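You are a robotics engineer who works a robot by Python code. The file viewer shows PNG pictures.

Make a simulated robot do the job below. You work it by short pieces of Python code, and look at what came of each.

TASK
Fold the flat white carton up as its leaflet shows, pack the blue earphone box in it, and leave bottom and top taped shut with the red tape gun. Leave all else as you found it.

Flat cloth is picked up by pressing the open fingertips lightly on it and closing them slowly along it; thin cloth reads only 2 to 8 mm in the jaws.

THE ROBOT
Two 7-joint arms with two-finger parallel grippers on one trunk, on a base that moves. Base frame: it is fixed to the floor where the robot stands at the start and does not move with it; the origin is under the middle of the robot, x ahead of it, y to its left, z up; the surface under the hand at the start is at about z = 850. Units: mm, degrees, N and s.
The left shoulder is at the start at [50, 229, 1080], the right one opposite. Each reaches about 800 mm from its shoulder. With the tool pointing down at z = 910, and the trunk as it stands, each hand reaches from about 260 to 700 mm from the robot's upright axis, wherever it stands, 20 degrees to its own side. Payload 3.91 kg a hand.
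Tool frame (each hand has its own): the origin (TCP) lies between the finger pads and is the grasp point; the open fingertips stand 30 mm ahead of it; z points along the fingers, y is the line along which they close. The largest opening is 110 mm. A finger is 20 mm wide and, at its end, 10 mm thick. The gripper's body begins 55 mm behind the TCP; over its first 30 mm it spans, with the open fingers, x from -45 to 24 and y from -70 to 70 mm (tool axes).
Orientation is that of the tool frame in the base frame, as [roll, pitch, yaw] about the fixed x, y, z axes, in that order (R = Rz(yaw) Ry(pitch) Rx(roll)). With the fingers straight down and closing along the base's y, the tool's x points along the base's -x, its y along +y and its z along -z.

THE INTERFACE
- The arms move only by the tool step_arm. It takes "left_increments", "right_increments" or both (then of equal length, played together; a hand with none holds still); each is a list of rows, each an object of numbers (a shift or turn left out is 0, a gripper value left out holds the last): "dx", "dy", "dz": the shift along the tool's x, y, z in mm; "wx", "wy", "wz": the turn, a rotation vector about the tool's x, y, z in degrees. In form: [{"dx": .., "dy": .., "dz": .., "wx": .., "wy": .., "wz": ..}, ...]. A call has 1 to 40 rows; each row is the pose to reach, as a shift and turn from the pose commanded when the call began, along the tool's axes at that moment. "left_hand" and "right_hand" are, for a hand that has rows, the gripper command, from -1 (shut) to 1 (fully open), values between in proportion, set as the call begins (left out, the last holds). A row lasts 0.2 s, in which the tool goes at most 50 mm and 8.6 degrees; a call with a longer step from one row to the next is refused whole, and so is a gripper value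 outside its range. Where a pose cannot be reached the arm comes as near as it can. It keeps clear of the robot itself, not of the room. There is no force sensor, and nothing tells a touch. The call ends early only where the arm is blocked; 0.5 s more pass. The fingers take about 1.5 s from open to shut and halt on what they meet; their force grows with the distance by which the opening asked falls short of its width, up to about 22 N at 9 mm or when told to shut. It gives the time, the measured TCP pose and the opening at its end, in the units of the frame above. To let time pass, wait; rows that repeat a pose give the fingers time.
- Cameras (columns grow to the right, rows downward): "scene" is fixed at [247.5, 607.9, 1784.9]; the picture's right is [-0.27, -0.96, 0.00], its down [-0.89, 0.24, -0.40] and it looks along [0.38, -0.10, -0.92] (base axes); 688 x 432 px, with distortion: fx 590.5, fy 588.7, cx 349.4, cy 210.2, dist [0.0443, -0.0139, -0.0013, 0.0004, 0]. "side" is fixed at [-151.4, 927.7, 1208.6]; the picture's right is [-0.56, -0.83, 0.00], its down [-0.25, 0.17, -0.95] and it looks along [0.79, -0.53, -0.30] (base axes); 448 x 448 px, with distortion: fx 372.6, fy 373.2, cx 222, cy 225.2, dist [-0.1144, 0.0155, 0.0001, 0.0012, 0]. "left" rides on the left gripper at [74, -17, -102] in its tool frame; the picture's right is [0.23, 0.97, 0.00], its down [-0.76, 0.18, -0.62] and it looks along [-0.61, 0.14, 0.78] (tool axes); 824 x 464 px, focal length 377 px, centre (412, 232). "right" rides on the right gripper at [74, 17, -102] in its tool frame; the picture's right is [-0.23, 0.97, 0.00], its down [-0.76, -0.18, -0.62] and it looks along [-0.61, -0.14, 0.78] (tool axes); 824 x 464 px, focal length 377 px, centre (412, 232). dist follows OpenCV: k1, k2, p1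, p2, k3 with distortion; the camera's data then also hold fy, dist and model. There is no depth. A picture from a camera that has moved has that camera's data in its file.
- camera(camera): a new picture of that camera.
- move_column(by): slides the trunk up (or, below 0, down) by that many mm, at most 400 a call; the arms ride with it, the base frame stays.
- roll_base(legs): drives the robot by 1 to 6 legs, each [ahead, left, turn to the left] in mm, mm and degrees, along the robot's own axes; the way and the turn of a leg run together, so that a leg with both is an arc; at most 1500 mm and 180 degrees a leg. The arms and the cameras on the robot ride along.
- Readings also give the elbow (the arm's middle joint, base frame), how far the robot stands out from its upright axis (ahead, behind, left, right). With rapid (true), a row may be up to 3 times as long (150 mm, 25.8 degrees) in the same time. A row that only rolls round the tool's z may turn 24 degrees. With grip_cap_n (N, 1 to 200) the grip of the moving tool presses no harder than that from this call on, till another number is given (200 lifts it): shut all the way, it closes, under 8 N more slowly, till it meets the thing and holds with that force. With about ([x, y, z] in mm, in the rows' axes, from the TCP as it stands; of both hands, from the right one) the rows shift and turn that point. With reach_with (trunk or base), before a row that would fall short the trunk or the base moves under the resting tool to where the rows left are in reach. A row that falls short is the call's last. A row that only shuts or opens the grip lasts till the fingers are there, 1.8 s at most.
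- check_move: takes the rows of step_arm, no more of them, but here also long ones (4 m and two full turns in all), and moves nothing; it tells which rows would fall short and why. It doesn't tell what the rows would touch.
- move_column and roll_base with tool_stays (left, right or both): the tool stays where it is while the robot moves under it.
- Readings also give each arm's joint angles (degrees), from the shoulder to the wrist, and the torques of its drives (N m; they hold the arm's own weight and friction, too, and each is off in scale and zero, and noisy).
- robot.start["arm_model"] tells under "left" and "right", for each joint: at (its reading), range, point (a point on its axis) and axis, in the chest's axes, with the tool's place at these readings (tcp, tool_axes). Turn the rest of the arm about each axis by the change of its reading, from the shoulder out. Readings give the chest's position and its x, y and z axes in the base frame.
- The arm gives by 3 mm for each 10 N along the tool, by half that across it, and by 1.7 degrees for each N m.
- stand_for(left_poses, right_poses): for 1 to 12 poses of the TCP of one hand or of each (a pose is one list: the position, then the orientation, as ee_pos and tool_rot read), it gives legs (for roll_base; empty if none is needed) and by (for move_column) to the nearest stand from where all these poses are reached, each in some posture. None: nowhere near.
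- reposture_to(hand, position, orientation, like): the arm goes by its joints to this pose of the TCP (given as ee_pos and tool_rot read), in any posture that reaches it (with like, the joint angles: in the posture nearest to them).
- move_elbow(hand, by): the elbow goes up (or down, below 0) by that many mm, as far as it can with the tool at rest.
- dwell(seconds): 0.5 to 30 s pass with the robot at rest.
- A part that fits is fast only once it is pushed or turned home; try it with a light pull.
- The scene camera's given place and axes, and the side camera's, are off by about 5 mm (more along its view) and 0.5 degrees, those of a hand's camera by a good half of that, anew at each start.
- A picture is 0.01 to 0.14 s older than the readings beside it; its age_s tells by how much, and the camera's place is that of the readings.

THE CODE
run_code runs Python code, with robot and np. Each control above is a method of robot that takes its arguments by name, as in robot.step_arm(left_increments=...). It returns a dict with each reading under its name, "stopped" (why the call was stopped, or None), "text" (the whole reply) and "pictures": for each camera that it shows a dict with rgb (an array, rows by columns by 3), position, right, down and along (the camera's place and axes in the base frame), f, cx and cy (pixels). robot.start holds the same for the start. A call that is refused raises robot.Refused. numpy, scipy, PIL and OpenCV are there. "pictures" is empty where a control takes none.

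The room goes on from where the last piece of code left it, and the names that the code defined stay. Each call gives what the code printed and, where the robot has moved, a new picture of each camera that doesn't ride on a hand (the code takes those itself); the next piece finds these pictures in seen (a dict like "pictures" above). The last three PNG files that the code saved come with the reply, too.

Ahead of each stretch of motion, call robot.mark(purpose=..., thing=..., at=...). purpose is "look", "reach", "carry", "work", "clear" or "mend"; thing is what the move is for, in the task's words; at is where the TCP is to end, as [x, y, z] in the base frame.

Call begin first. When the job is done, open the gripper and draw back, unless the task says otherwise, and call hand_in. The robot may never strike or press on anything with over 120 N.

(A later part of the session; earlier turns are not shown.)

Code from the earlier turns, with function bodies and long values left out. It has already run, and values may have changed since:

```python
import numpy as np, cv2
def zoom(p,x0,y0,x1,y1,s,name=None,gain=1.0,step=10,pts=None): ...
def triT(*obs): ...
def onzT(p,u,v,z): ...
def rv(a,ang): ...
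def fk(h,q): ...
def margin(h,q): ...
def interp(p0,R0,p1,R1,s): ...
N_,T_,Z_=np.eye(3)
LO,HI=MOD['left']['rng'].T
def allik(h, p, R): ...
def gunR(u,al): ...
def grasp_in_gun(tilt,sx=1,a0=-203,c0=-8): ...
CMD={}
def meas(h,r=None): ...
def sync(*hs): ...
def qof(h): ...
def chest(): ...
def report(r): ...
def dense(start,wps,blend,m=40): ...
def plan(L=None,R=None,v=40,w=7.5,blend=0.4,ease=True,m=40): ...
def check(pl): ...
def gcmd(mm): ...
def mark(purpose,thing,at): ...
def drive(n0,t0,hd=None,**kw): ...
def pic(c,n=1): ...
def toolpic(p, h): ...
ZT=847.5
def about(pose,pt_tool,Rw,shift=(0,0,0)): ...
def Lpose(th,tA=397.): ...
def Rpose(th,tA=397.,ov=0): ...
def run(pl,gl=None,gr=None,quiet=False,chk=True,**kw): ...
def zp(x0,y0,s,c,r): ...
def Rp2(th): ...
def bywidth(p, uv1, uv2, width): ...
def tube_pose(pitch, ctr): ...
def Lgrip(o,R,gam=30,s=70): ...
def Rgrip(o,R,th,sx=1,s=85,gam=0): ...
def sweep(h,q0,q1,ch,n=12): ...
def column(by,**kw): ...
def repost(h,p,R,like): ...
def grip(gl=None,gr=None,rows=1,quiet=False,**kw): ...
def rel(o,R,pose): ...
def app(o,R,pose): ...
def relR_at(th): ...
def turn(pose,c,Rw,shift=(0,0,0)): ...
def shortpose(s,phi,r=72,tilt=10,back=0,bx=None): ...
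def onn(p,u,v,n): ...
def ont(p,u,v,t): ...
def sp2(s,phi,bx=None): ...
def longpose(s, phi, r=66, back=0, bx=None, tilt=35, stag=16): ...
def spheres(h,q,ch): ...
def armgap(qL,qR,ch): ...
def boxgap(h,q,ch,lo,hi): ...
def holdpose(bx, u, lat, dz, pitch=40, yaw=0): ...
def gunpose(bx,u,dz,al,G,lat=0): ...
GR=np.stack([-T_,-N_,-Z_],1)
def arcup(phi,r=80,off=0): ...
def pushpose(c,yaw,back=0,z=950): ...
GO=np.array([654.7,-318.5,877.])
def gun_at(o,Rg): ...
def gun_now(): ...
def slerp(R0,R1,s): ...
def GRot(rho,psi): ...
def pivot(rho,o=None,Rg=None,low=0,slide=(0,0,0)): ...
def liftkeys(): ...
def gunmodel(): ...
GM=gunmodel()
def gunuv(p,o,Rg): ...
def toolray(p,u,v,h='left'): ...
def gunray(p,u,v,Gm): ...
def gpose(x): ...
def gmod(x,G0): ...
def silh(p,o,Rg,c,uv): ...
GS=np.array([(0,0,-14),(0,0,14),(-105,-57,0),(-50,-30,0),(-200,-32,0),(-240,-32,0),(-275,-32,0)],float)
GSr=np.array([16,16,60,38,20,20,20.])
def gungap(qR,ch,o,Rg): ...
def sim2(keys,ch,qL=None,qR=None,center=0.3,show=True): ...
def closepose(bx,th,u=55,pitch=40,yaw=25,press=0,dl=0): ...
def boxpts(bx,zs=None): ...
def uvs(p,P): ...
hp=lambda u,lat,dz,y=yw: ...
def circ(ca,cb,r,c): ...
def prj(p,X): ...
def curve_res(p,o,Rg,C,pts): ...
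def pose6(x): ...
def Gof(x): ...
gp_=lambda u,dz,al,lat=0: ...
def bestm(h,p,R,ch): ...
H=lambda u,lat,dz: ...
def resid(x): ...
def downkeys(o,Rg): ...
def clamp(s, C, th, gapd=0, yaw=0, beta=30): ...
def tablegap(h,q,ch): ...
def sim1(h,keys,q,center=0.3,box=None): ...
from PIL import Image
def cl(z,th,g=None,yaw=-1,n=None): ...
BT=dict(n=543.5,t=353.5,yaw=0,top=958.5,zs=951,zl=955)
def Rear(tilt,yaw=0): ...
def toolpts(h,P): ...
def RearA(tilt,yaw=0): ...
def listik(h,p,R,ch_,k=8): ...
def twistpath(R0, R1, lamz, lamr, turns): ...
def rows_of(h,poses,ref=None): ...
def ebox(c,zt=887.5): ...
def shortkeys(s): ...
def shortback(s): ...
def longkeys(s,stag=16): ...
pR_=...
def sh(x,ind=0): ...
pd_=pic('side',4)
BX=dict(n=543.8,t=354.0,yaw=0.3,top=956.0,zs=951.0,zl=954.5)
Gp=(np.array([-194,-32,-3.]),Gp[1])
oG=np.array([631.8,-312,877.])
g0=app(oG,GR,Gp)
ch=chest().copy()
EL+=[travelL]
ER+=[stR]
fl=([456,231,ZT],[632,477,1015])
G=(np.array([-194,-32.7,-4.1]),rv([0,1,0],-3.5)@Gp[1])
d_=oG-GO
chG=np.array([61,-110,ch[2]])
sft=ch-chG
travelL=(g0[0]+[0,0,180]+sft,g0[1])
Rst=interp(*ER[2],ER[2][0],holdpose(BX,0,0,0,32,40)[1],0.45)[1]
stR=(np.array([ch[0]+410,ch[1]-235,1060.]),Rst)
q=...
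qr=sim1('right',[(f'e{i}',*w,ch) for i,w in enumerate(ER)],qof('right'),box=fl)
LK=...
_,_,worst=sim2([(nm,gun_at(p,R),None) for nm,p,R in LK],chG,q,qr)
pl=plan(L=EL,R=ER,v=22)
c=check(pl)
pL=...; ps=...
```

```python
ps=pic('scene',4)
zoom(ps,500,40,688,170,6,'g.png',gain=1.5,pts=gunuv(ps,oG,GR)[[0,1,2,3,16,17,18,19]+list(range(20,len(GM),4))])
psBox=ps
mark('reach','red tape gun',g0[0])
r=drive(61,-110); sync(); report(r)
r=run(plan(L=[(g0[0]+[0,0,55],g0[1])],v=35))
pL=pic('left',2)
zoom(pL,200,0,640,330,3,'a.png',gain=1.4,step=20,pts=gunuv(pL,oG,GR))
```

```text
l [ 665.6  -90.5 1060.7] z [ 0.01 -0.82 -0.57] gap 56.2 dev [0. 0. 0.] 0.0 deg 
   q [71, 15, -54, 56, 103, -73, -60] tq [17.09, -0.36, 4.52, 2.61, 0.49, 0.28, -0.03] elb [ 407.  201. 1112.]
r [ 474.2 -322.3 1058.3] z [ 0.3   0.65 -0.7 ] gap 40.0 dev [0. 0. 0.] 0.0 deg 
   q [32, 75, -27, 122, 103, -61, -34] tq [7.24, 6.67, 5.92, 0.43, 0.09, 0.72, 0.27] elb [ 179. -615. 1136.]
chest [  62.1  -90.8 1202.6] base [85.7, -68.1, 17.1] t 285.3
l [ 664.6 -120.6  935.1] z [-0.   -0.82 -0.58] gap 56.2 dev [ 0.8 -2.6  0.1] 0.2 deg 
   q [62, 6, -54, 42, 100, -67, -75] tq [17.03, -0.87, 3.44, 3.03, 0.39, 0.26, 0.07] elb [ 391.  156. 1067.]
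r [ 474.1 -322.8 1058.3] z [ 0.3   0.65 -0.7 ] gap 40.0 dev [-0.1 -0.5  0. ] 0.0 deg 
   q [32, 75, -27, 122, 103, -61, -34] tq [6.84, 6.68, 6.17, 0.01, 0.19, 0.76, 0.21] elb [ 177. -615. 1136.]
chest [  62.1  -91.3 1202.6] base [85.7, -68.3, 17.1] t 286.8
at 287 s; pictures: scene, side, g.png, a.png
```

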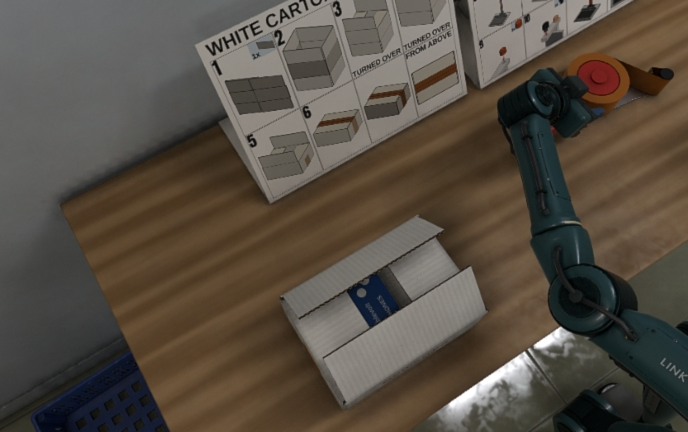

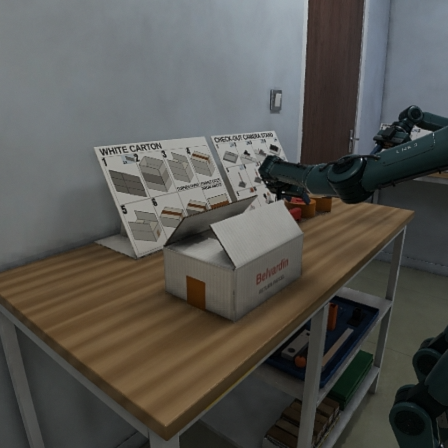

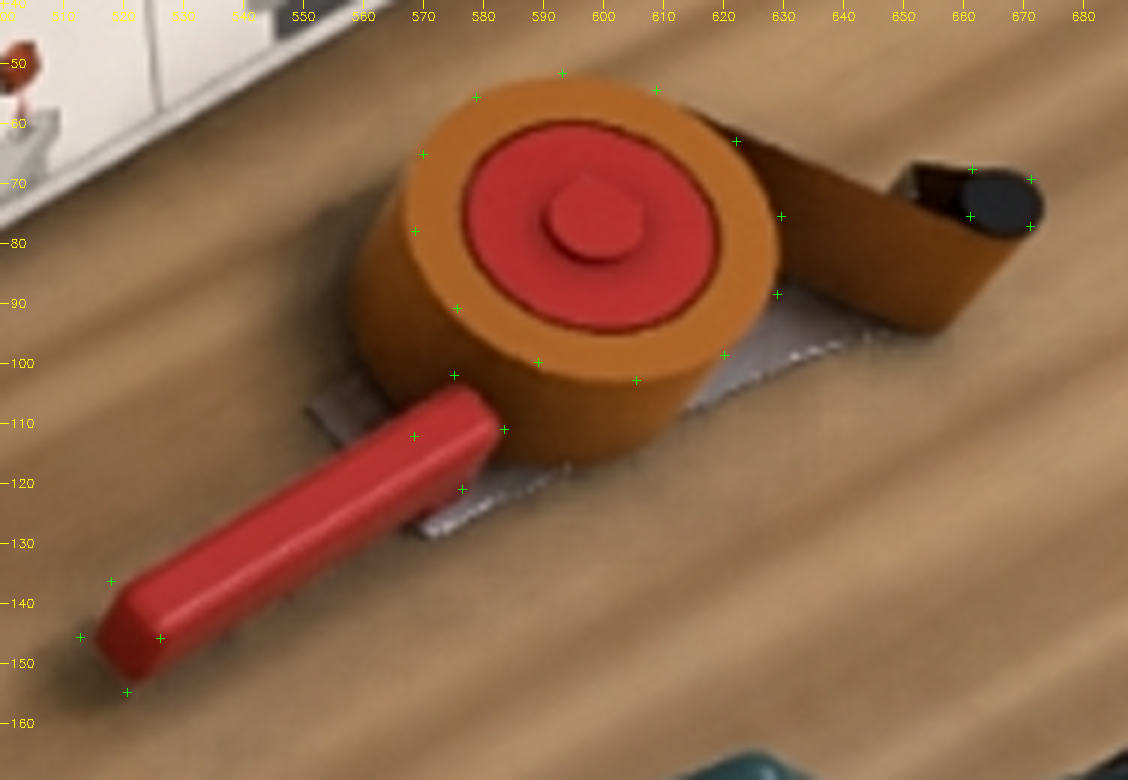

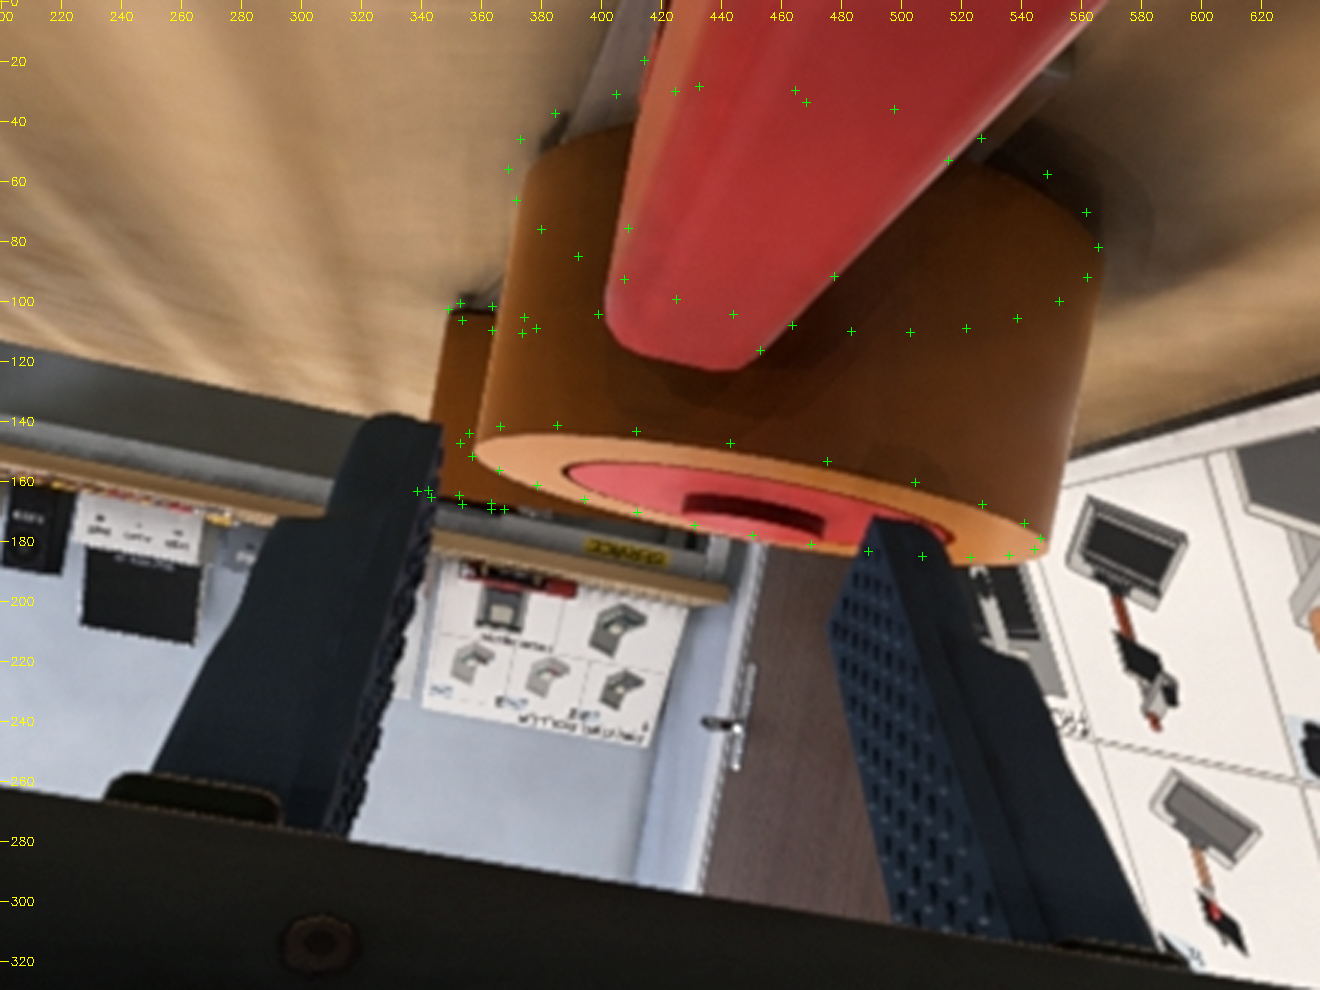

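```python
r=run(plan(L=[(g0[0]+[0.3,0,0],g0[1])],v=16))
r=grip(gl=0,grip_cap_n=200); report(r)
pL=pic('left',2)
G=(np.array([-194,-32.7,-4.1]),rv([0,1,0],-3.5)@Gp[1])
zoom(pL,200,0,640,330,3,'a.png',gain=1.4,step=20,pts=np.vstack([gunuv(pL,oG,GR)[20:],[(335,183),(324,244)]]))
print(rel(oG,GR,meas('left'))[0].round(1))
```

```text
l [ 663.9 -118.9  880.3] z [-0.   -0.81 -0.58] gap 56.2 dev [-0.2 -0.9  0.3] 0.5 deg 
   q [60, 2, -52, 30, 100, -66, -86] tq [15.43, -1.78, 2.16, 3.09, 0.22, 0.25, 0.05] elb [ 388.  132. 1058.]
r [ 473.9 -322.7 1058.4] z [ 0.3   0.65 -0.7 ] gap 40.0 dev [-0.3 -0.4  0.1] 0.1 deg 
   q [32, 75, -27, 122, 103, -61, -34] tq [6.4, 6.34, 6.33, 0.4, 0.16, 0.74, 0.22] elb [ 177. -615. 1136.]
chest [  61.6  -91.1 1202.7] base [85.7, -68.2, 17.1] t 288.2
gaps 21.7 40.0 None
l [ 664.4 -118.8  881.8] z [ 0.   -0.81 -0.58] gap 21.7 dev [ 0.3 -0.8  1.8] 0.7 deg 
   q [60, 2, -52, 30, 100, -66, -85] tq [14.76, -1.32, 2.35, 2.07, 0.12, -0.16, -0.08] elb [ 389.  134. 1058.]
r [ 474.  -322.9 1059.4] z [ 0.3   0.65 -0.7 ] gap 40.0 dev [-0.2 -0.6  1.1] 0.0 deg 
   q [32, 75, -27, 122, 103, -61, -34] tq [7.27, 6.61, 5.97, 0.31, 0.17, 0.73, 0.18] elb [ 177. -615. 1136.]
chest [  62.4  -91.  1202.5] base [85.8, -68.3, 17.1] t 289.2
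[-193.2  -32.6   -4.8]
at 289 s; pictures: scene, side, a.png
```

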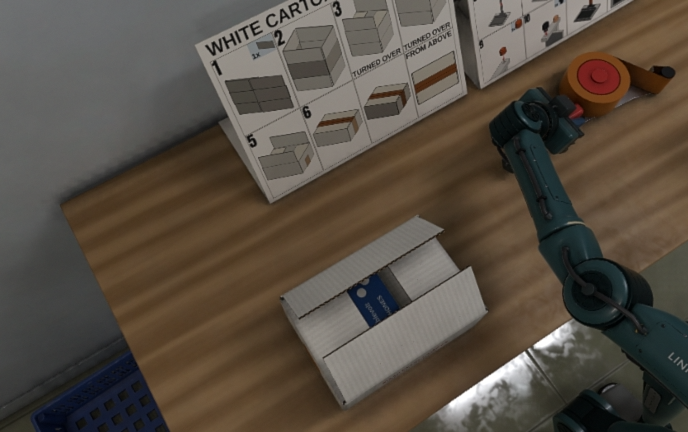

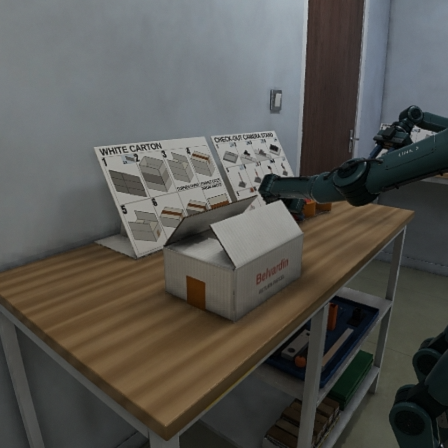

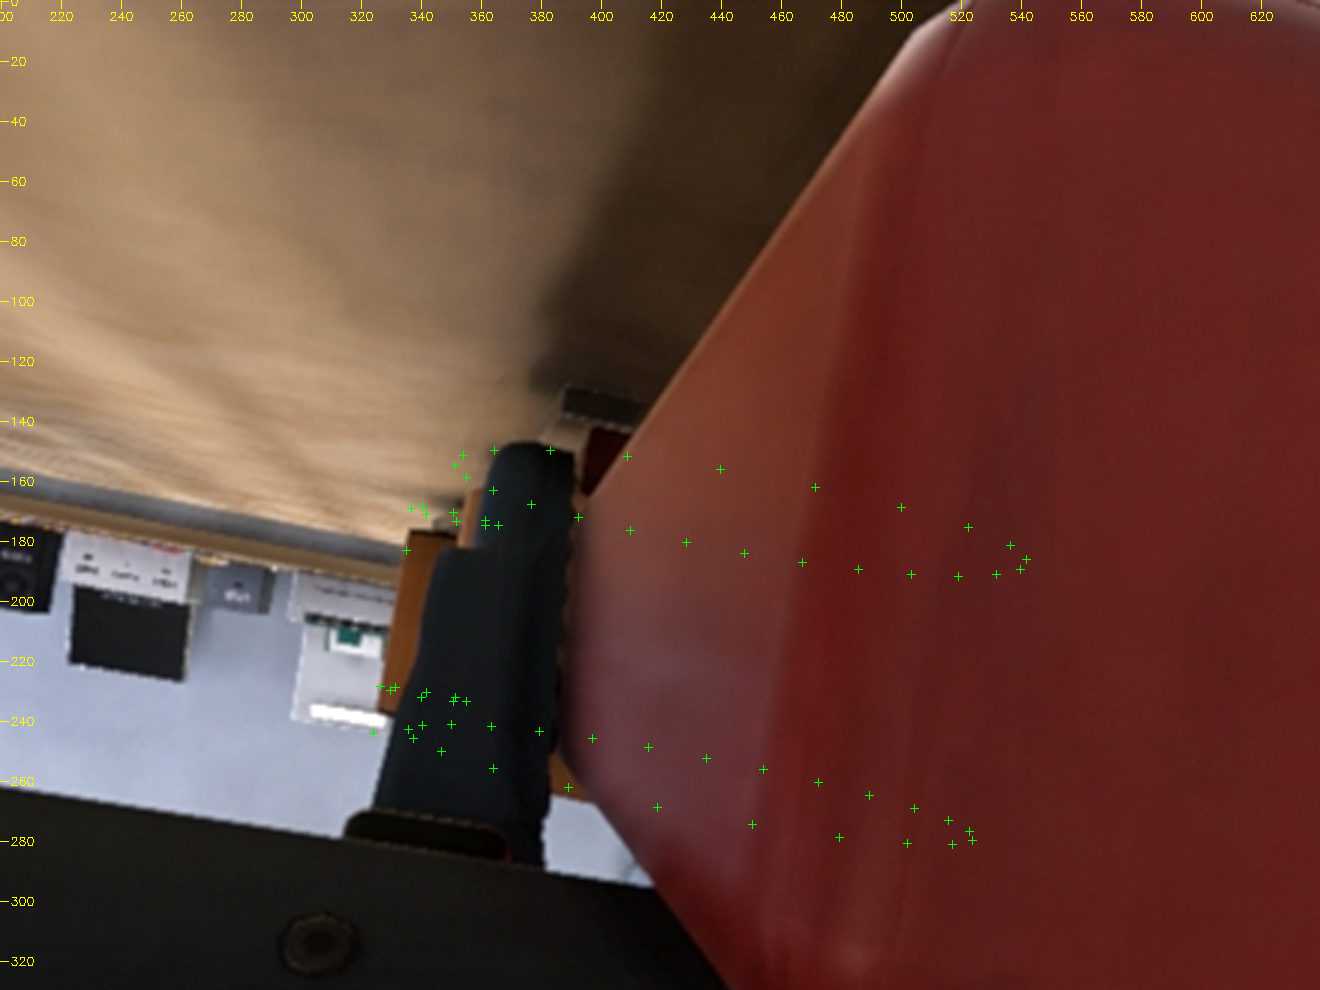

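```python
chG=chest().copy()
LK=[('piv%d'%rho,)+pivot(rho,slide=s_) for rho,s_ in ((4,(0,0,0)),(15,(0,10,0)),(30,(-7,37,0)),(45,(-22,78,0)))]+[(nm,np.array(p,float),R) for nm,p,R in (('u1',(580,-162,897),GRot(68,-2)),('u2',(553,-112,932),GRot(86,-27)),('u3',(541,-112,968),GRot(90,-62)),('u4',(538,-130,988),gunR(T_,96)))]
_,_,worst=sim2([(nm,gun_at(p,R),None) for nm,p,R in LK],chG)
pl=plan(L=[gun_at(p,R) for nm,p,R in LK],v=30,w=5.5); c=check(pl)
if 'every row is in reach' in c['text'] and worst>25:
    mark('carry','red tape gun',pl['left'][-1][0])
    r=run(pl)
    pL=pic('left',2)
    zoom(pL,200,0,640,330,3,'a.png',gain=1.4,step=20,pts=[(335,183),(324,244)])
```

```text
piv4    L [ 62   3 -56  36  95 -67 -76] m26 e0 R [ 32  75 -27 122 103 -61 -34] m22 e0 arm (259, (11, 17)) gun (189, (0, 17)) Relb [ 175 -617 1135]
piv15   L [ 68   4 -63  42  89 -71 -62] m27 e0 R [ 32  75 -27 122 103 -61 -34] m22 e0 arm (235, (11, 17)) gun (189, (0, 17)) Relb [ 175 -617 1135]
piv30   L [ 77   1 -70  44  83 -80 -51] m24 e0 R [ 31  75 -27 122 103 -61 -34] m22 e0 arm (210, (11, 17)) gun (187, (3, 17)) Relb [ 175 -616 1134]
piv45   L [ 85  -4 -77  43  81 -91 -44] m19 e0 R [ 31  75 -27 122 103 -61 -34] m22 e0 arm (190, (11, 17)) gun (176, (2, 17)) Relb [ 175 -616 1134]
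u1      L [  96   -8  -89   44   83 -107  -42] m8 e0 R [ 31  74 -26 122 103 -61 -34] m22 e0 arm (191, (11, 17)) gun (175, (2, 17)) Relb [ 175 -616 1133]
u2      L [ 108  -13 -102   56   86 -108  -55] m7 e0 R [ 31  74 -26 122 103 -62 -34] m22 e0 arm (143, (9, 14)) gun (149, (2, 17)) Relb [ 175 -616 1132]
u3      L [ 119   -5 -102   82   85  -95  -70] m10 e0 R [ 30  74 -25 122 103 -62 -33] m22 e0 arm (132, (12, 14)) gun (103, (2, 17)) Relb [ 176 -615 1130]
u4      L [120  -4 -98  87  82 -87 -92] m19 e0 R [ 30  74 -25 122 102 -62 -33] m22 e0 arm (103, (12, 14)) gun (61, (2, 17)) Relb [ 176 -615 1129]
check (32 rows): every row is in reach
l [ 533.2 -185.  1178.5] z [ 0.62  0.08 -0.78] gap 21.7 dev [-0.7 -2.2  1. ] 0.1 deg 
   q [116, -4, -94, 87, 78, -91, -92] tq [15.31, 3.01, 5.89, -1.85, -0.91, -0.06, 0.12] elb [ 390.   99. 1337.]
r [ 474.6 -322.8 1059.2] z [ 0.3   0.65 -0.7 ] gap 40.0 dev [ 0.4 -0.5  0.9] 0.0 deg 
   q [32, 75, -27, 122, 103, -61, -34] tq [6.89, 6.06, 6.47, 0.38, 0.14, 0.76, 0.21] elb [ 176. -615. 1136.]
chest [  63.1  -90.8 1202. ] base [85.7, -68.2, 17.1] t 296.6
at 297 s; pictures: scene, side, a.png
```

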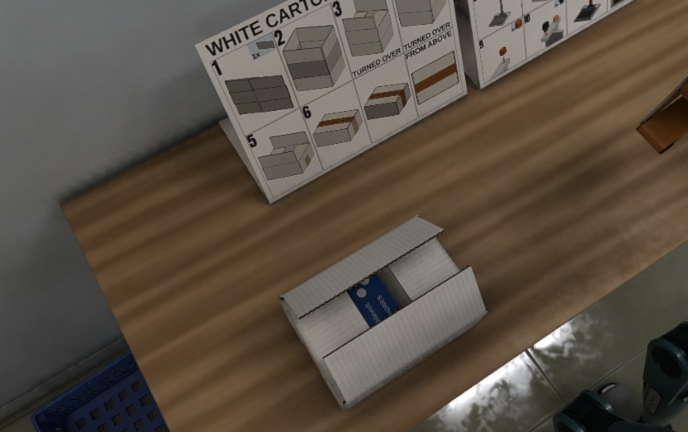

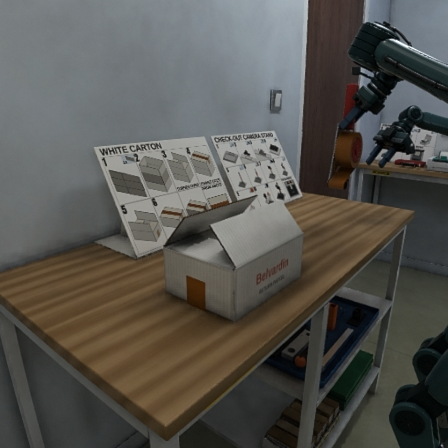

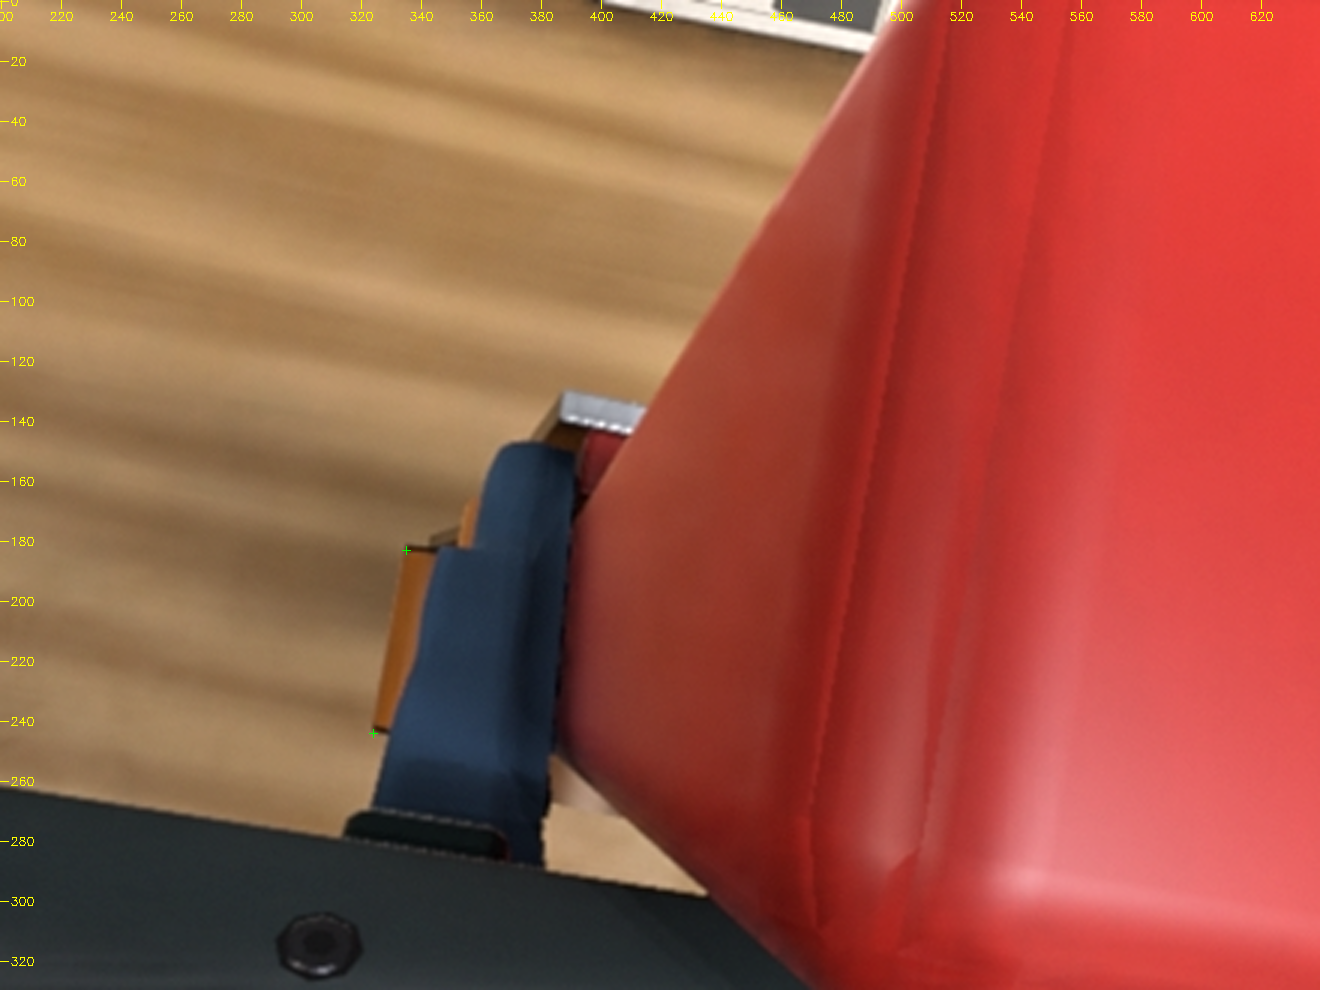

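```python
o_,Rg_=gun_now(); print(uvs(pL,np.array([o_+Rg_@np.array(v,float) for v in ((0,12,25),(0,12,-25))])).round(1))
def post(h,pose,c_):
    Q,E=allik(h,np.array(pose[0])-c_,pose[1])
    if not len(Q): return Q,E
    ok=(Q[:,5]<0)&(Q[:,1]<110)&(Q[:,4]>-20)&(Q[:,2]<60)&(np.minimum(Q-LO,HI-Q).min(1)>4); return Q[ok],E[ok]+c_
def pair(Lp,Rp,c_):
    QL,EL_=post('left',Lp,c_); QR,ER_=post('right',Rp,c_)
    if not len(QL) or not len(QR): return 'none L%d R%d'%(len(QL),len(QR))
    il=np.minimum(QL-LO,HI-QL).min(1).argmax(); ir=np.minimum(QR-LO,HI-QR).min(1).argmax()
    best=max((armgap(QL[i],QR[j],c_)[0],i,j) for i in range(0,len(QL),3) for j in range(0,len(QR),3) if tablegap('right',QR[j],c_)[0]>10)
    return 'mL %2.0f mR %2.0f nat %3d best %3d'%(np.minimum(QL-LO,HI-QL).min(1)[il],np.minimum(QR-LO,HI-QR).min(1)[ir],armgap(QL[il],QR[ir],c_)[0],best[0])
for cz in (1203,1160,1121):
    for n0,t0 in ((23,97),(23,140),(50,97)):
        c_=np.array([n0,t0,cz],float)
        print(c_,'| start',pair(gp_(-125,-38,141),H(20,-3,-7),c_),'| edge',pair(gp_(-124,4,134),H(20,-3,-7),c_),'| -60',pair(gp_(-65,12,91),H(20,-3,-7),c_))
    for n0,t0 in ((23,205),(23,240)):
        c_=np.array([n0,t0,cz],float)
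        print(c_,'| 0',pair(gp_(0,12,75),H(20,-58,-7),c_),'| far',pair(gp_(131,-5,40.5),H(20,-58,-7),c_),'| down',pair(gp_(125,-48,40),H(20,-58,-7),c_))
```

```text
[[335.1 182.8]
 [324.3 242.1]]
[  23.   97. 1203.] | start mL  6 mR 14 nat -23 best  43 | edge mL 11 mR 14 nat  32 best 117 | -60 mL 32 mR 14 nat 105 best 105
[  23.  140. 1203.] | start none L0 R28 | edge mL  5 mR 22 nat  24 best  86 | -60 mL 34 mR 22 nat 105 best 105
[  50.   97. 1203.] | start mL  6 mR 15 nat -40 best  70 | edge mL 10 mR 15 nat  27 best 120 | -60 mL 26 mR 15 nat 105 best 105
[  23.  205. 1203.] | 0 mL 30 mR 35 nat 146 best 146 | far mL 14 mR 35 nat 248 best 248 | down mL 10 mR 35 nat 226 best 226
[  23.  240. 1203.] | 0 mL 31 mR 35 nat 146 best 146 | far mL 20 mR 35 nat 248 best 248 | down mL 16 mR 35 nat 226 best 226
[  23.   97. 1160.] | start mL  6 mR 15 nat -34 best  42 | edge mL 11 mR 15 nat  29 best 120 | -60 mL 35 mR 15 nat 105 best 105
[  23.  140. 1160.] | start none L0 R28 | edge mL  5 mR 23 nat  35 best  82 | -60 mL 38 mR 23 nat 105 best 105
[  50.   97. 1160.] | start mL  6 mR 15 nat -33 best  57 | edge mL 11 mR 15 nat  40 best 118 | -60 mL 29 mR 15 nat 105 best 105
[  23.  205. 1160.] | 0 mL 33 mR 35 nat 146 best 146 | far mL 19 mR 35 nat 248 best 248 | down mL 15 mR 35 nat 226 best 226
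[  23.  240. 1160.] | 0 mL 34 mR 31 nat 146 best 146 | far mL 24 mR 31 nat 248 best 248 | down mL 20 mR 31 nat 226 best 226
[  23.   97. 1121.] | start mL  6 mR 15 nat -29 best  42 | edge mL 12 mR 15 nat  40 best 117 | -60 mL 39 mR 15 nat 105 best 105
[  23.  140. 1121.] | start none L0 R28 | edge mL  5 mR 23 nat  29 best  66 | -60 mL 38 mR 23 nat 105 best 105
[  50.   97. 1121.] | start mL  6 mR 15 nat -40 best  58 | edge mL 11 mR 15 nat  34 best 115 | -60 mL 34 mR 15 nat 105 best 105
[  23.  205. 1121.] | 0 mL 37 mR 34 nat 146 best 146 | far mL 22 mR 34 nat 248 best 248 | down mL 19 mR 34 nat 226 best 226
[  23.  240. 1121.] | 0 mL 38 mR 28 nat 146 best 146 | far mL 27 mR 28 nat 248 best 248 | down mL 24 mR 28 nat 226 best 226
at 297 s; pictures: none, as the robot has not moved
```

```python
def lower_elbow(h,q,c_,by):
    p,R,pts,_=fk(h,q); Q,E=allik(h,p,R); ok=np.abs(Q-q).max(1)<70; Q=Q[ok];E=E[ok]
    return Q[np.abs(E[:,2]-(pts[3][2]+by)).argmin()]
for n0,t0 in ((55,97),(35,97),(55,80)):
    c_=np.array([n0,t0,chest()[2]]); d_=c_-chest(); print('=== base',n0,t0)
    keys=[('r1',gp_(-290,40,97,45),holdpose(BX,-330,-85,85,38,32)),('r2',gp_(-280,40,100,45),holdpose(BX,-150,-80,88,34,38)),('r3',gp_(-265,35,104,25),holdpose(BX,20,-3,72,30,43)),('r4',gp_(-245,20,110,10),holdpose(BX,20,-3,20,25,45)),('r5',gp_(-225,5,115,0),H(20,-3,-2))]
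    qL,qR,_=sim2(keys,c_)
    for by in (0,-60,-110):
        qR2=lower_elbow('right',qR,c_,by) if by else qR
        print('elbow',by); sim2([('pre',gp_(-150,-34,138),None),('st',gp_(-125,-38,141),None),('edge',gp_(-124,4,134),None),('-60',gp_(-65,12,91),None)],c_,qL,qR2)
```

```text
=== base 55 97
r1      L [ 115   -5  -97   74   78  -86 -103] m18 e0 R [ 46  42 -50 144  36 -84  46] m0 e3 arm (79, (12, 14)) gun (36, (2, 17)) Relb [ 286 -330 1045]
r2      L [ 115   -7  -98   72   77  -88 -105] m16 e0 R [ 59  12 -71 125  21 -86  55] m2 e0 arm (89, (14, 11)) gun (73, (2, 17)) Relb [ 373 -175 1051]
r3      L [ 116   -7  -99   76   78  -91 -103] m16 e0 R [ 68 -12 -78  82  20 -61  53] m11 e0 arm (70, (3, 9)) gun (70, (2, 3)) Relb [ 383  -48 1092]
r4      L [ 116  -10 -102   78   78  -93 -102] m13 e0 R [ 61  -9 -83  81   9 -51  58] m14 e0 arm (91, (12, 3)) gun (71, (2, 5)) Relb [ 370  -63 1056]
r5      L [ 115  -12 -105   80   78  -95 -100] m11 e0 R [ 56  -8 -84  80  -1 -46  62] m15 e0 arm (89, (12, 3)) gun (70, (2, 5)) Relb [ 357  -67 1033]
elbow 0
pre     L [ 103  -22 -119   72   70 -104 -107] m1 e0 R [ 55  -8 -83  80  -1 -46  61] m15 e0 arm (1, (9, 3)) gun (62, (0, 11)) Relb [ 355  -67 1030]
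st      L [ 101  -19 -120   75   68 -105 -107] m4 e0 R [ 55  -8 -83  80  -1 -46  61] m15 e0 arm (-13, (9, 3)) gun (51, (0, 11)) Relb [ 355  -67 1029]
edge    L [ 110  -12 -113   84   72 -104 -105] m8 e0 R [ 55  -9 -83  80  -1 -46  60] m14 e0 arm (20, (9, 3)) gun (19, (0, 11)) Relb [ 354  -66 1028]
-60     L [ 118   45 -100  119   74  -79 -104] m15 e0 R [ 54  -9 -82  80  -2 -46  59] m14 e0 arm (62, (14, 6)) gun (-23, (3, 11)) Relb [ 352  -66 1025]
elbow -60
pre     L [ 103  -22 -119   72   70 -104 -107] m1 e0 R [ 41 -12 -69  80  -4 -46  41] m10 e0 arm (68, (9, 3)) gun (62, (0, 11)) Relb [309 -50 982]
st      L [ 101  -19 -120   75   68 -105 -107] m4 e0 R [ 43 -11 -70  80  -4 -46  43] m12 e0 arm (46, (9, 3)) gun (51, (0, 11)) Relb [314 -52 986]
edge    L [ 110  -12 -113   84   72 -104 -105] m8 e0 R [ 45 -11 -72  80  -3 -46  46] m12 e0 arm (69, (14, 6)) gun (19, (0, 11)) Relb [321 -56 993]
-60     L [ 118   45 -100  119   74  -79 -104] m15 e0 R [ 49 -10 -76  80  -3 -46  52] m13 e0 arm (80, (14, 7)) gun (-23, (3, 11)) Relb [ 335  -61 1006]
elbow -110
pre     L [ 103  -22 -119   72   70 -104 -107] m1 e0 R [ 33 -16 -59  80  -6 -45  28] m3 e0 arm (98, (3, 9)) gun (62, (0, 11)) Relb [274 -31 962]
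st      L [ 101  -19 -120   75   68 -105 -107] m4 e0 R [ 35 -15 -62  80  -5 -45  32] m8 e0 arm (82, (9, 3)) gun (51, (0, 11)) Relb [284 -37 967]
edge    L [ 110  -12 -113   84   72 -104 -105] m8 e0 R [ 39 -13 -66  80  -5 -45  38] m9 e0 arm (86, (14, 6)) gun (19, (0, 11)) Relb [299 -45 976]
-60     L [ 118   45 -100  119   74  -79 -104] m15 e0 R [ 46 -10 -73  80  -3 -46  48] m11 e0 arm (80, (14, 9)) gun (-23, (3, 11)) Relb [325 -57 996]
=== base 35 97
r1      L [ 114   -6  -97   69   77  -85 -107] m17 e0 R [ 47  42 -49 141  37 -82  44] m3 e0 arm (79, (12, 14)) gun (36, (2, 17)) Relb [ 269 -329 1047]
r2      L [ 113   -8  -97   67   76  -87 -109] m15 e0 R [ 59  12 -69 122  22 -83  53] m6 e0 arm (81, (6, 9)) gun (75, (2, 17)) Relb [ 352 -178 1051]
r3      L [ 114   -8  -99   71   76  -90 -106] m15 e0 R [ 68 -12 -77  78  22 -58  50] m11 e0 arm (61, (3, 9)) gun (89, (2, 3)) Relb [ 363  -46 1094]
r4      L [ 114  -10 -102   74   76  -93 -105] m13 e0 R [ 61 -10 -81  77  10 -48  55] m13 e0 arm (101, (14, 3)) gun (84, (2, 5)) Relb [ 351  -60 1058]
r5      L [ 113  -12 -105   76   75  -95 -104] m11 e0 R [ 56  -9 -82  76   1 -43  60] m14 e0 arm (101, (12, 3)) gun (80, (2, 6)) Relb [ 338  -64 1035]
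elbow 0
pre     L [ 100  -21 -118   68   67 -103 -111] m2 e0 R [ 56  -9 -82  76   0 -43  59] m14 e0 arm (9, (9, 3)) gun (62, (0, 11)) Relb [ 337  -64 1034]
st      L [  98  -19 -119   71   64 -105 -111] m4 e0 R [ 56  -9 -82  76   0 -43  59] m14 e0 arm (-4, (9, 3)) gun (51, (0, 11)) Relb [ 337  -64 1034]
edge    L [ 107  -11 -112   80   69 -104 -109] m8 e0 R [ 56  -9 -82  76   0 -43  59] m14 e0 arm (25, (9, 3)) gun (19, (0, 11)) Relb [ 337  -64 1033]
-60     L [ 115   44  -99  115   73  -79 -106] m15 e0 R [ 55  -9 -81  76   0 -43  58] m14 e0 arm (66, (14, 6)) gun (-23, (3, 11)) Relb [ 336  -63 1032]
elbow -60
pre     L [ 100  -21 -118   68   67 -103 -111] m2 e0 R [ 44 -12 -67  76  -2 -43  40] m9 e0 arm (70, (9, 3)) gun (62, (0, 11)) Relb [296 -47 991]
st      L [  98  -19 -119   71   64 -105 -111] m4 e0 R [ 45 -12 -69  76  -2 -43  42] m11 e0 arm (50, (9, 3)) gun (51, (0, 11)) Relb [301 -50 994]
edge    L [ 107  -11 -112   80   69 -104 -109] m8 e0 R [ 47 -11 -71  76  -1 -43  45] m11 e0 arm (72, (9, 3)) gun (19, (0, 11)) Relb [ 308  -53 1001]
-60     L [ 115   44  -99  115   73  -79 -106] m15 e0 R [ 51 -10 -76  76   0 -43  51] m12 e0 arm (80, (14, 9)) gun (-23, (3, 11)) Relb [ 322  -59 1015]
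elbow -110
pre     L [ 100  -21 -118   68   67 -103 -111] m2 e0 R [ 37 -16 -60  76  -3 -43  29] m4 e0 arm (89, (3, 9)) gun (62, (0, 11)) Relb [270 -32 973]
st      L [  98  -19 -119   71   64 -105 -111] m4 e0 R [ 39 -14 -62  76  -3 -43  33] m9 e0 arm (78, (9, 3)) gun (51, (0, 11)) Relb [279 -38 978]
edge    L [ 107  -11 -112   80   69 -104 -109] m8 e0 R [ 42 -13 -66  76  -2 -43  38] m9 e0 arm (86, (14, 6)) gun (19, (0, 11)) Relb [292 -45 987]
-60     L [ 115   44  -99  115   73  -79 -106] m15 e0 R [ 49 -11 -73  76  -1 -43  48] m11 e0 arm (80, (14, 9)) gun (-23, (3, 11)) Relb [ 314  -56 1007]
=== base 55 80
r1      L [ 116   -2  -97   77   78  -86 -103] m20 e0 R [ 48  38 -53 143  33 -86  48] m1 e0 arm (79, (12, 14)) gun (36, (2, 17)) Relb [ 300 -329 1041]
r2      L [ 116   -3  -98   76   78  -88 -104] m20 e0 R [ 61   9 -73 122  21 -86  56] m4 e0 arm (89, (14, 11)) gun (75, (2, 17)) Relb [ 378 -177 1056]
r3      L [ 117   -4 -100   80   79  -90 -102] m19 e0 R [ 69 -15 -79  78  21 -60  54] m8 e0 arm (74, (3, 9)) gun (73, (2, 3)) Relb [ 381  -49 1100]
r4      L [ 117   -7 -103   82   78  -93 -101] m16 e0 R [ 62 -12 -84  77   9 -50  59] m11 e0 arm (86, (12, 3)) gun (72, (2, 5)) Relb [ 369  -63 1063]
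r5      L [ 116   -9 -106   84   78  -95  -99] m14 e0 R [ 57 -12 -85  76  -1 -46  64] m11 e0 arm (84, (12, 3)) gun (70, (2, 5)) Relb [ 357  -67 1040]
elbow 0
pre     L [ 104  -19 -119   77   71 -103 -105] m4 e0 R [ 56 -12 -84  76  -1 -46  63] m11 e0 arm (-4, (9, 3)) gun (62, (0, 11)) Relb [ 355  -67 1037]
st      L [ 102  -17 -121   79   69 -104 -105] m6 e0 R [ 56 -12 -84  76  -1 -46  62] m11 e0 arm (-18, (9, 3)) gun (51, (0, 11)) Relb [ 354  -67 1036]
edge    L [ 111   -9 -115   88   73 -103 -104] m10 e0 R [ 56 -12 -84  76  -2 -46  62] m11 e0 arm (15, (9, 3)) gun (19, (0, 11)) Relb [ 353  -67 1034]
-60     L [ 118   48 -100  120   74  -79 -106] m17 e0 R [ 55 -12 -83  76  -2 -46  61] m11 e0 arm (60, (14, 6)) gun (-23, (3, 11)) Relb [ 351  -66 1032]
elbow -60
pre     L [ 104  -19 -119   77   71 -103 -105] m4 e0 R [ 44 -14 -71  76  -5 -45  45] m8 e0 arm (53, (9, 3)) gun (62, (0, 11)) Relb [316 -55 995]
st      L [ 102  -17 -121   79   69 -104 -105] m6 e0 R [ 46 -14 -73  76  -4 -45  47] m9 e0 arm (32, (9, 3)) gun (51, (0, 11)) Relb [321 -56 998]
edge    L [ 111   -9 -115   88   73 -103 -104] m10 e0 R [ 47 -13 -75  76  -4 -45  50] m9 e0 arm (58, (9, 3)) gun (19, (0, 11)) Relb [ 328  -59 1005]
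-60     L [ 118   48 -100  120   74  -79 -106] m17 e0 R [ 51 -12 -79  76  -3 -45  55] m10 e0 arm (75, (14, 7)) gun (-23, (3, 11)) Relb [ 339  -63 1017]
elbow -110
pre     L [ 104  -19 -119   77   71 -103 -105] m4 e0 R [ 38 -17 -64  76  -6 -44  35] m3 e0 arm (86, (9, 3)) gun (62, (0, 11)) Relb [290 -42 976]
st      L [ 102  -17 -121   79   69 -104 -105] m6 e0 R [ 40 -16 -66  76  -6 -44  38] m7 e0 arm (61, (9, 3)) gun (51, (0, 11)) Relb [298 -46 982]
edge    L [ 111   -9 -115   88   73 -103 -104] m10 e0 R [ 43 -15 -70  76  -5 -45  43] m8 e0 arm (76, (14, 6)) gun (19, (0, 11)) Relb [311 -52 991]
-60     L [ 118   48 -100  120   74  -79 -106] m17 e0 R [ 49 -13 -76  76  -3 -45  52] m9 e0 arm (80, (14, 9)) gun (-23, (3, 11)) Relb [ 333  -61 1010]
at 297 s; pictures: none, as the robot has not moved
```

```python
def bestpair(Lp,Rp,c_,mm=6):
    QL,_=post('left',Lp,c_); QR,ER_=post('right',Rp,c_)
    if not len(QL) or not len(QR): return None
    mL=np.minimum(QL-LO,HI-QL).min(1); qL=QL[mL.argmax()]
    mR=np.minimum(QR-LO,HI-QR).min(1); nat=mR.argmax()
    c=[(armgap(qL,QR[j],c_)[0],j) for j in range(len(QR)) if mR[j]>=mm and tablegap('right',QR[j],c_)[0]>10]
    if not c: return None
    g,j=max(c); return g,round(mL.max()),QR[j].round().astype(int).tolist(),ER_[j].round().astype(int).tolist(),armgap(qL,QR[nat],c_)[0]
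def handgap(Rp,u,al,dz=12):
    # true outline of the holder (rail, body, open fingers) against the gun's points
    p,R=Rp; P=[(x,y,z) for x in(-24,0,24) for y in np.linspace(-68,68,9) for z in(-55,-75,-95)]+[(x,y,z) for x in(-10,10) for y in(-70,-55,55,70) for z in(-50,-20,0)]+[(x,y,30) for x in(-10,10) for y in(-65,-55,55,65)]+[(-45,y,z) for y in(-22,22) for z in(-55,-95)]
    P=p+np.array(P,float)@R.T; Lp=gp_(u,dz,al); Rg=Lp[1]@G[1].T; o=Lp[0]-Rg@G[0]
    X=np.vstack([GM,[(a,b,c) for a in np.linspace(-180,0,10) for b in(-5,5) for c in(25,30)],[(12*np.cos(t),12*np.sin(t),c) for t in np.linspace(0,6.28,9) for c in(-12,0,12)]])
    X=o+X@Rg.T; return round(np.linalg.norm(P[:,None]-X[None],axis=2).min())
for u,yw_,pt in ((56,36,21),(56,45,21),(65,40,21),(56,36,28),(50,30,21)):
    Hp=holdpose(BX,u,-3,-2,pt,yw_); print('holder',u,yw_,pt,'gun gap at u=-100,-80,-68,-55:',[handgap(Hp,x,91) for x in(-100,-80,-68,-55)],'at al 105',[handgap(Hp,x,105) for x in(-80,-68,-55)])
    for c_ in ((35,97,1203),(58,97,1203),(58,110,1203),(58,100,1121)):
        print('   ',c_,bestpair(gp_(-125,-38,141),Hp,np.array(c_,float)))
```

```text
holder 56 36 21 gun gap at u=-100,-80,-68,-55: [37, 21, 10, 7] at al 105 [21, 10, 7]
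    (35, 97, 1203) None
    (58, 97, 1203) None
    (58, 110, 1203) None
    (58, 100, 1121) None
holder 56 45 21 gun gap at u=-100,-80,-68,-55: [23, 8, 5, 4] at al 105 [9, 4, 4]
    (35, 97, 1203) (19, 6, [52, -17, -77, 67, -2, -41, 54], [318, -23, 1029], -28)
    (58, 97, 1203) (23, 5, [48, -17, -75, 71, -5, -44, 51], [327, -24, 1011], -32)
    (58, 110, 1203) None
    (58, 100, 1121) (44, 5, [57, -17, -72, 79, 5, -54, 48], [355, -21, 966], -47)
holder 65 40 21 gun gap at u=-100,-80,-68,-55: [39, 22, 15, 4] at al 105 [21, 15, 2]
    (35, 97, 1203) None
    (58, 97, 1203) None
    (58, 110, 1203) None
    (58, 100, 1121) None
holder 56 36 28 gun gap at u=-100,-80,-68,-55: [41, 25, 14, 6] at al 105 [24, 15, 6]
    (35, 97, 1203) None
    (58, 97, 1203) None
    (58, 110, 1203) None
    (58, 100, 1121) None
holder 50 30 21 gun gap at u=-100,-80,-68,-55: [41, 24, 15, 10] at al 105 [24, 16, 9]
    (35, 97, 1203) None
    (58, 97, 1203) None
    (58, 110, 1203) None
    (58, 100, 1121) None
at 297 s; pictures: none, as the robot has not moved
```

```python
def tochest(pose,c_,hd):
    Rb=rv(Z_,-hd); return c_+Rb@(pose[0]-c_),Rb@pose[1]
import itertools,time
t_0=time.time(); res=[]
def quick(Lp,Rp,c_):
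    QL,EL_=post('left',Lp,c_); QR,ER_=post('right',Rp,c_)
    if not len(QL) or not len(QR): return None
    mL=np.minimum(QL-LO,HI-QL).min(1); qL=QL[mL.argmax()]; mR=np.minimum(QR-LO,HI-QR).min(1)
    a,ra=spheres('left',qL,c_); best=None
    for j in np.argsort(ER_[:,2])[:14:2]:
        b,rb=spheres('right',QR[j],c_); g=(np.linalg.norm(a[:,None]-b[None],axis=2)-ra[:,None]-rb[None]).min()
        sc=min(g/7,mR[j],mL.max()+1)
        if best is None or sc>best[0]: best=(round(sc,1),round(g),round(mL.max(),1),round(mR[j],1),ER_[j].round().astype(int).tolist())
    return best
for (u,yw_,pt) in ((42,45,21),(30,36,21),(55,54,21),(42,45,15)):
    Hp=holdpose(BX,u,-3,-2,pt,yw_); print('holder',u,yw_,pt,'gun gap -120,-110,-100,-90',[handgap(Hp,x,105,12) for x in(-120,-110,-100,-90)])
    out=[]
    for hd,n0 in ((0,60),(0,30),(-12,15),(12,15)):
        for cz in (1203,1120,1060):
            for t0 in np.array((75,90,105))-hd*6.5:
                c_=np.array([n0,t0,cz],float); b=quick(tochest(gp_(-125,-38,140),c_,hd),tochest(Hp,c_,hd),c_)
                if b: out.append((b,hd,n0,t0,cz))
    out.sort(key=lambda x:-x[0][0])
    for o in out[:4]: print('    ',o)
    print('     trunk 1203:',next((o for o in out if o[4]==1203),None))
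print(time.time()-t_0)
```

```text
holder 42 45 21 gun gap -120,-110,-100,-90 [27, 21, 12, 6]
     ((np.float64(7.8), 65, np.float64(7.1), np.float64(7.8), [300, 39, 1026]), -12, 15, np.float64(168.0), 1203)
     ((np.float64(7.7), 57, np.float64(6.7), np.float64(8.4), [332, 36, 995]), -12, 15, np.float64(168.0), 1120)
     ((np.float64(6.8), 54, np.float64(5.8), np.float64(7.9), [292, -25, 999]), 0, 30, np.float64(105.0), 1203)
     ((np.float64(6.5), 45, np.float64(7.0), np.float64(7.0), [358, -35, 965]), 0, 60, np.float64(90.0), 1120)
     trunk 1203: ((np.float64(7.8), 65, np.float64(7.1), np.float64(7.8), [300, 39, 1026]), -12, 15, np.float64(168.0), 1203)
holder 30 36 21 gun gap -120,-110,-100,-90 [32, 25, 15, 7]
     ((np.float64(7.4), 61, np.float64(7.1), np.float64(7.4), [302, 41, 1030]), -12, 15, np.float64(168.0), 1203)
     ((np.float64(7.1), 50, np.float64(6.7), np.float64(7.6), [334, 40, 1003]), -12, 15, np.float64(168.0), 1120)
     ((np.float64(6.8), 54, np.float64(5.8), np.float64(7.2), [294, -22, 1003]), 0, 30, np.float64(105.0), 1203)
     ((np.float64(6.5), 51, np.float64(5.5), np.float64(7.5), [331, -23, 967]), 0, 30, np.float64(105.0), 1120)
     trunk 1203: ((np.float64(7.4), 61, np.float64(7.1), np.float64(7.4), [302, 41, 1030]), -12, 15, np.float64(168.0), 1203)
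holder 55 54 21 gun gap -120,-110,-100,-90 [29, 22, 14, 9]
     ((np.float64(7.3), 51, np.float64(6.7), np.float64(8.2), [335, 37, 1001]), -12, 15, np.float64(168.0), 1120)
     ((np.float64(7.2), 51, np.float64(6.2), np.float64(7.5), [368, -24, 919]), 0, 60, np.float64(105.0), 1060)
     ((np.float64(6.8), 58, np.float64(5.8), np.float64(7.1), [291, -22, 999]), 0, 30, np.float64(105.0), 1203)
     ((np.float64(6.6), 47, np.float64(7.1), np.float64(7.6), [312, 40, 1044]), -12, 15, np.float64(168.0), 1203)
     trunk 1203: ((np.float64(6.8), 58, np.float64(5.8), np.float64(7.1), [291, -22, 999]), 0, 30, np.float64(105.0), 1203)
holder 42 45 15 gun gap -120,-110,-100,-90 [23, 18, 10, 6]
     ((np.float64(8.1), 85, np.float64(7.1), np.float64(8.5), [284, 35, 1005]), -12, 15, np.float64(168.0), 1203)
     ((np.float64(7.7), 77, np.float64(6.7), np.float64(9.3), [321, 31, 969]), -12, 15, np.float64(168.0), 1120)
     ((np.float64(7.6), 70, np.float64(7.0), np.float64(7.6), [342, -38, 940]), 0, 60, np.float64(90.0), 1120)
     ((np.float64(7.5), 57, np.float64(9.0), np.float64(7.5), [330, 26, 994]), -12, 15, np.float64(153.0), 1120)
     trunk 1203: ((np.float64(8.1), 85, np.float64(7.1), np.float64(8.5), [284, 35, 1005]), -12, 15, np.float64(168.0), 1203)
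0.8024039268493652
at 297 s; pictures: none, as the robot has not moved
```

```python
ps=pic('scene',4); pd_=pic('side',4)
def flaptip(u,v,s):
    best=None
    for ph_ in np.arange(25,70,0.5):
        z=954.5+84*np.cos(np.radians(ph_)); P=onzT(ps,u,v,z); e=abs(P[0]-(BX['n']+s*(85.3-84*np.sin(np.radians(ph_)))))
        if best is None or e<best[0]: best=(round(e,1),ph_,P.tolist())
    return best
print(flaptip(299.5,318,1),flaptip(443.5,229,1),flaptip(323,358,-1),flaptip(471.5,266,-1))
print([onzT(ps,u,v,952).tolist() for u,v in [(347,405.3),(486.7,309.3),(418.3,218.4),(283,299)]])
zoom(ps,270,200,510,420,4,'a.png',gain=1.3,pts=[(299.5,318),(443.5,229),(323,358),(471.5,266),(347,405.3),(486.7,309.3),(418.3,218.4),(283,299)])
HP=np.array([(x,y,z) for x in(-24,0,24) for y in np.linspace(-68,68,9) for z in(-55,-75,-95)]+[(x,y,z) for x in(-10,10) for y in(-70,-55,55,70) for z in(-50,-20,0)]+[(x,y,30) for x in(-10,10) for y in(-65,-55,55,65)]+[(-45,y,z) for y in(-22,22) for z in(-55,-95)],float)
GX=np.vstack([GM,[(a,b,c) for a in np.linspace(-180,0,10) for b in(-5,5) for c in(25,30)],[(12*np.cos(t),12*np.sin(t),c) for t in np.linspace(0,6.28,9) for c in(-12,0,12)],[(-105+r_*np.cos(t),-57+r_*np.sin(t),c) for t in np.linspace(0,6.28,9) for r_,c in((35,-26),(15,-37))]])
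def hg(Lp,Rp):
    Rg=Lp[1]@G[1].T; X=Lp[0]-Rg@G[0]+GX@Rg.T; P=Rp[0]+HP@Rp[1].T; return round(np.linalg.norm(P[:,None]-X[None],axis=2).min())
c_=np.array([30,98,chest()[2]]); d_=c_-chest()
keys=[('r1',gp_(-290,36,97,42),holdpose(BX,-345,-72,85,42,50)),('r2',gp_(-280,36,100,45),holdpose(BX,-170,-68,86,36,44)),('r3',gp_(-265,32,104,25),holdpose(BX,31,-2,74,32,37)),('r4',gp_(-245,20,110,10),holdpose(BX,31,-2,25,27,37)),('r5',gp_(-225,5,115,0),holdpose(BX,31,-2,-2,21,37))]
qL,qR,_=sim2(keys,c_)
pl=plan.__call__ if False else None
L0=(CMD['left'][0]+d_,CMD['left'][1]); R0=(CMD['right'][0]+d_,CMD['right'][1])
DL=dense(L0,[k[1] for k in keys],0.4,6); DR=dense(R0,[k[2] for k in keys],0.4,6)
print([hg(a,b) for a,b in zip(DL,DR)])
print([(round((b[0]+HP@b[1].T)[:,2].min())) for b in DR])
qR2=lower_elbow('right',qR,c_,-50); Hh=holdpose(BX,31,-2,-2,21,37)
sim2([('pre',gp_(-150,-34,138),None),('st',gp_(-125,-38,141),None),('edge',gp_(-124,4,134),None),('-104',gp_(-104,12,110),None)],c_,qL,qR2); print(hg(gp_(-104,12,110),Hh))
```

```text
(np.float64(0.3), np.float64(37.5), [577.7, 469.8, 1021.1]) (np.float64(0.3), np.float64(38.0), [577.1, 238.8, 1020.7]) (np.float64(0.1), np.float64(46.5), [519.3, 470.5, 1012.3]) (np.float64(0.0), np.float64(41.5), [514.2, 237.5, 1017.4])
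[[457.9, 472.9, 952.0], [460.2, 235.1, 952.0], [626.6, 236.2, 952.0], [629.1, 471.8, 952.0]]
r1      L [ 113   -7  -97   68   76  -85 -107] m16 e0 R [ 49  49 -44 130  63 -69  16] m14 e0 arm (65, (14, 14)) gun (31, (2, 17)) Relb [ 250 -357 1072]
r2      L [ 112   -8  -97   66   75  -87 -109] m15 e0 R [ 58  18 -64 121  32 -77  42] m14 e0 arm (61, (14, 11)) gun (45, (2, 11)) Relb [ 340 -207 1049]
r3      L [ 113   -9  -99   70   75  -90 -107] m14 e0 R [ 69 -18 -77  72  20 -63  54] m5 e0 arm (46, (3, 9)) gun (91, (2, 11)) Relb [ 352  -18 1104]
r4      L [ 113  -11 -102   72   75  -93 -106] m12 e0 R [ 63 -16 -82  72   9 -56  62] m7 e0 arm (90, (14, 3)) gun (93, (2, 3)) Relb [ 343  -28 1072]
r5      L [ 112  -12 -105   74   74  -95 -105] m11 e0 R [ 58 -15 -85  71  -5 -50  70] m8 e0 arm (94, (14, 3)) gun (97, (2, 5)) Relb [ 331  -34 1046]
[75, 56, 37, 23, 13, 19, 25, 26, 32, 37, 49, 63, 78, 97, 115, 133, 150, 166, 176, 180, 179, 172, 165, 159, 153, 147, 142, 137, 133, 128, 124]
[1027, 1029, 1032, 1034, 1036, 1038, 1040, 1041, 1041, 1041, 1042, 1041, 1041, 1039, 1038, 1036, 1034, 1031, 1026, 1021, 1014, 1005, 997, 990, 983, 977, 972, 967, 963, 958, 954]
pre     L [ 100  -21 -117   66   66 -103 -112] m2 e0 R [ 48 -16 -73  71 -10 -49  56] m6 e0 arm (59, (9, 3)) gun (77, (0, 11)) Relb [ 300  -25 1010]
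st      L [  98  -19 -118   69   63 -105 -112] m4 e0 R [ 49 -16 -75  71 -10 -49  58] m7 e0 arm (38, (9, 3)) gun (64, (0, 11)) Relb [ 303  -26 1013]
edge    L [ 107  -11 -112   79   68 -104 -110] m8 e0 R [ 51 -16 -77  71  -9 -50  60] m7 e0 arm (58, (9, 3)) gun (37, (0, 11)) Relb [ 309  -28 1019]
-104    L [ 116   15 -105  101   72  -91 -102] m15 e0 R [ 52 -15 -79  71  -8 -50  62] m7 e0 arm (96, (14, 6)) gun (19, (0, 11)) Relb [ 315  -30 1025]
19
at 297 s; pictures: a.png
```

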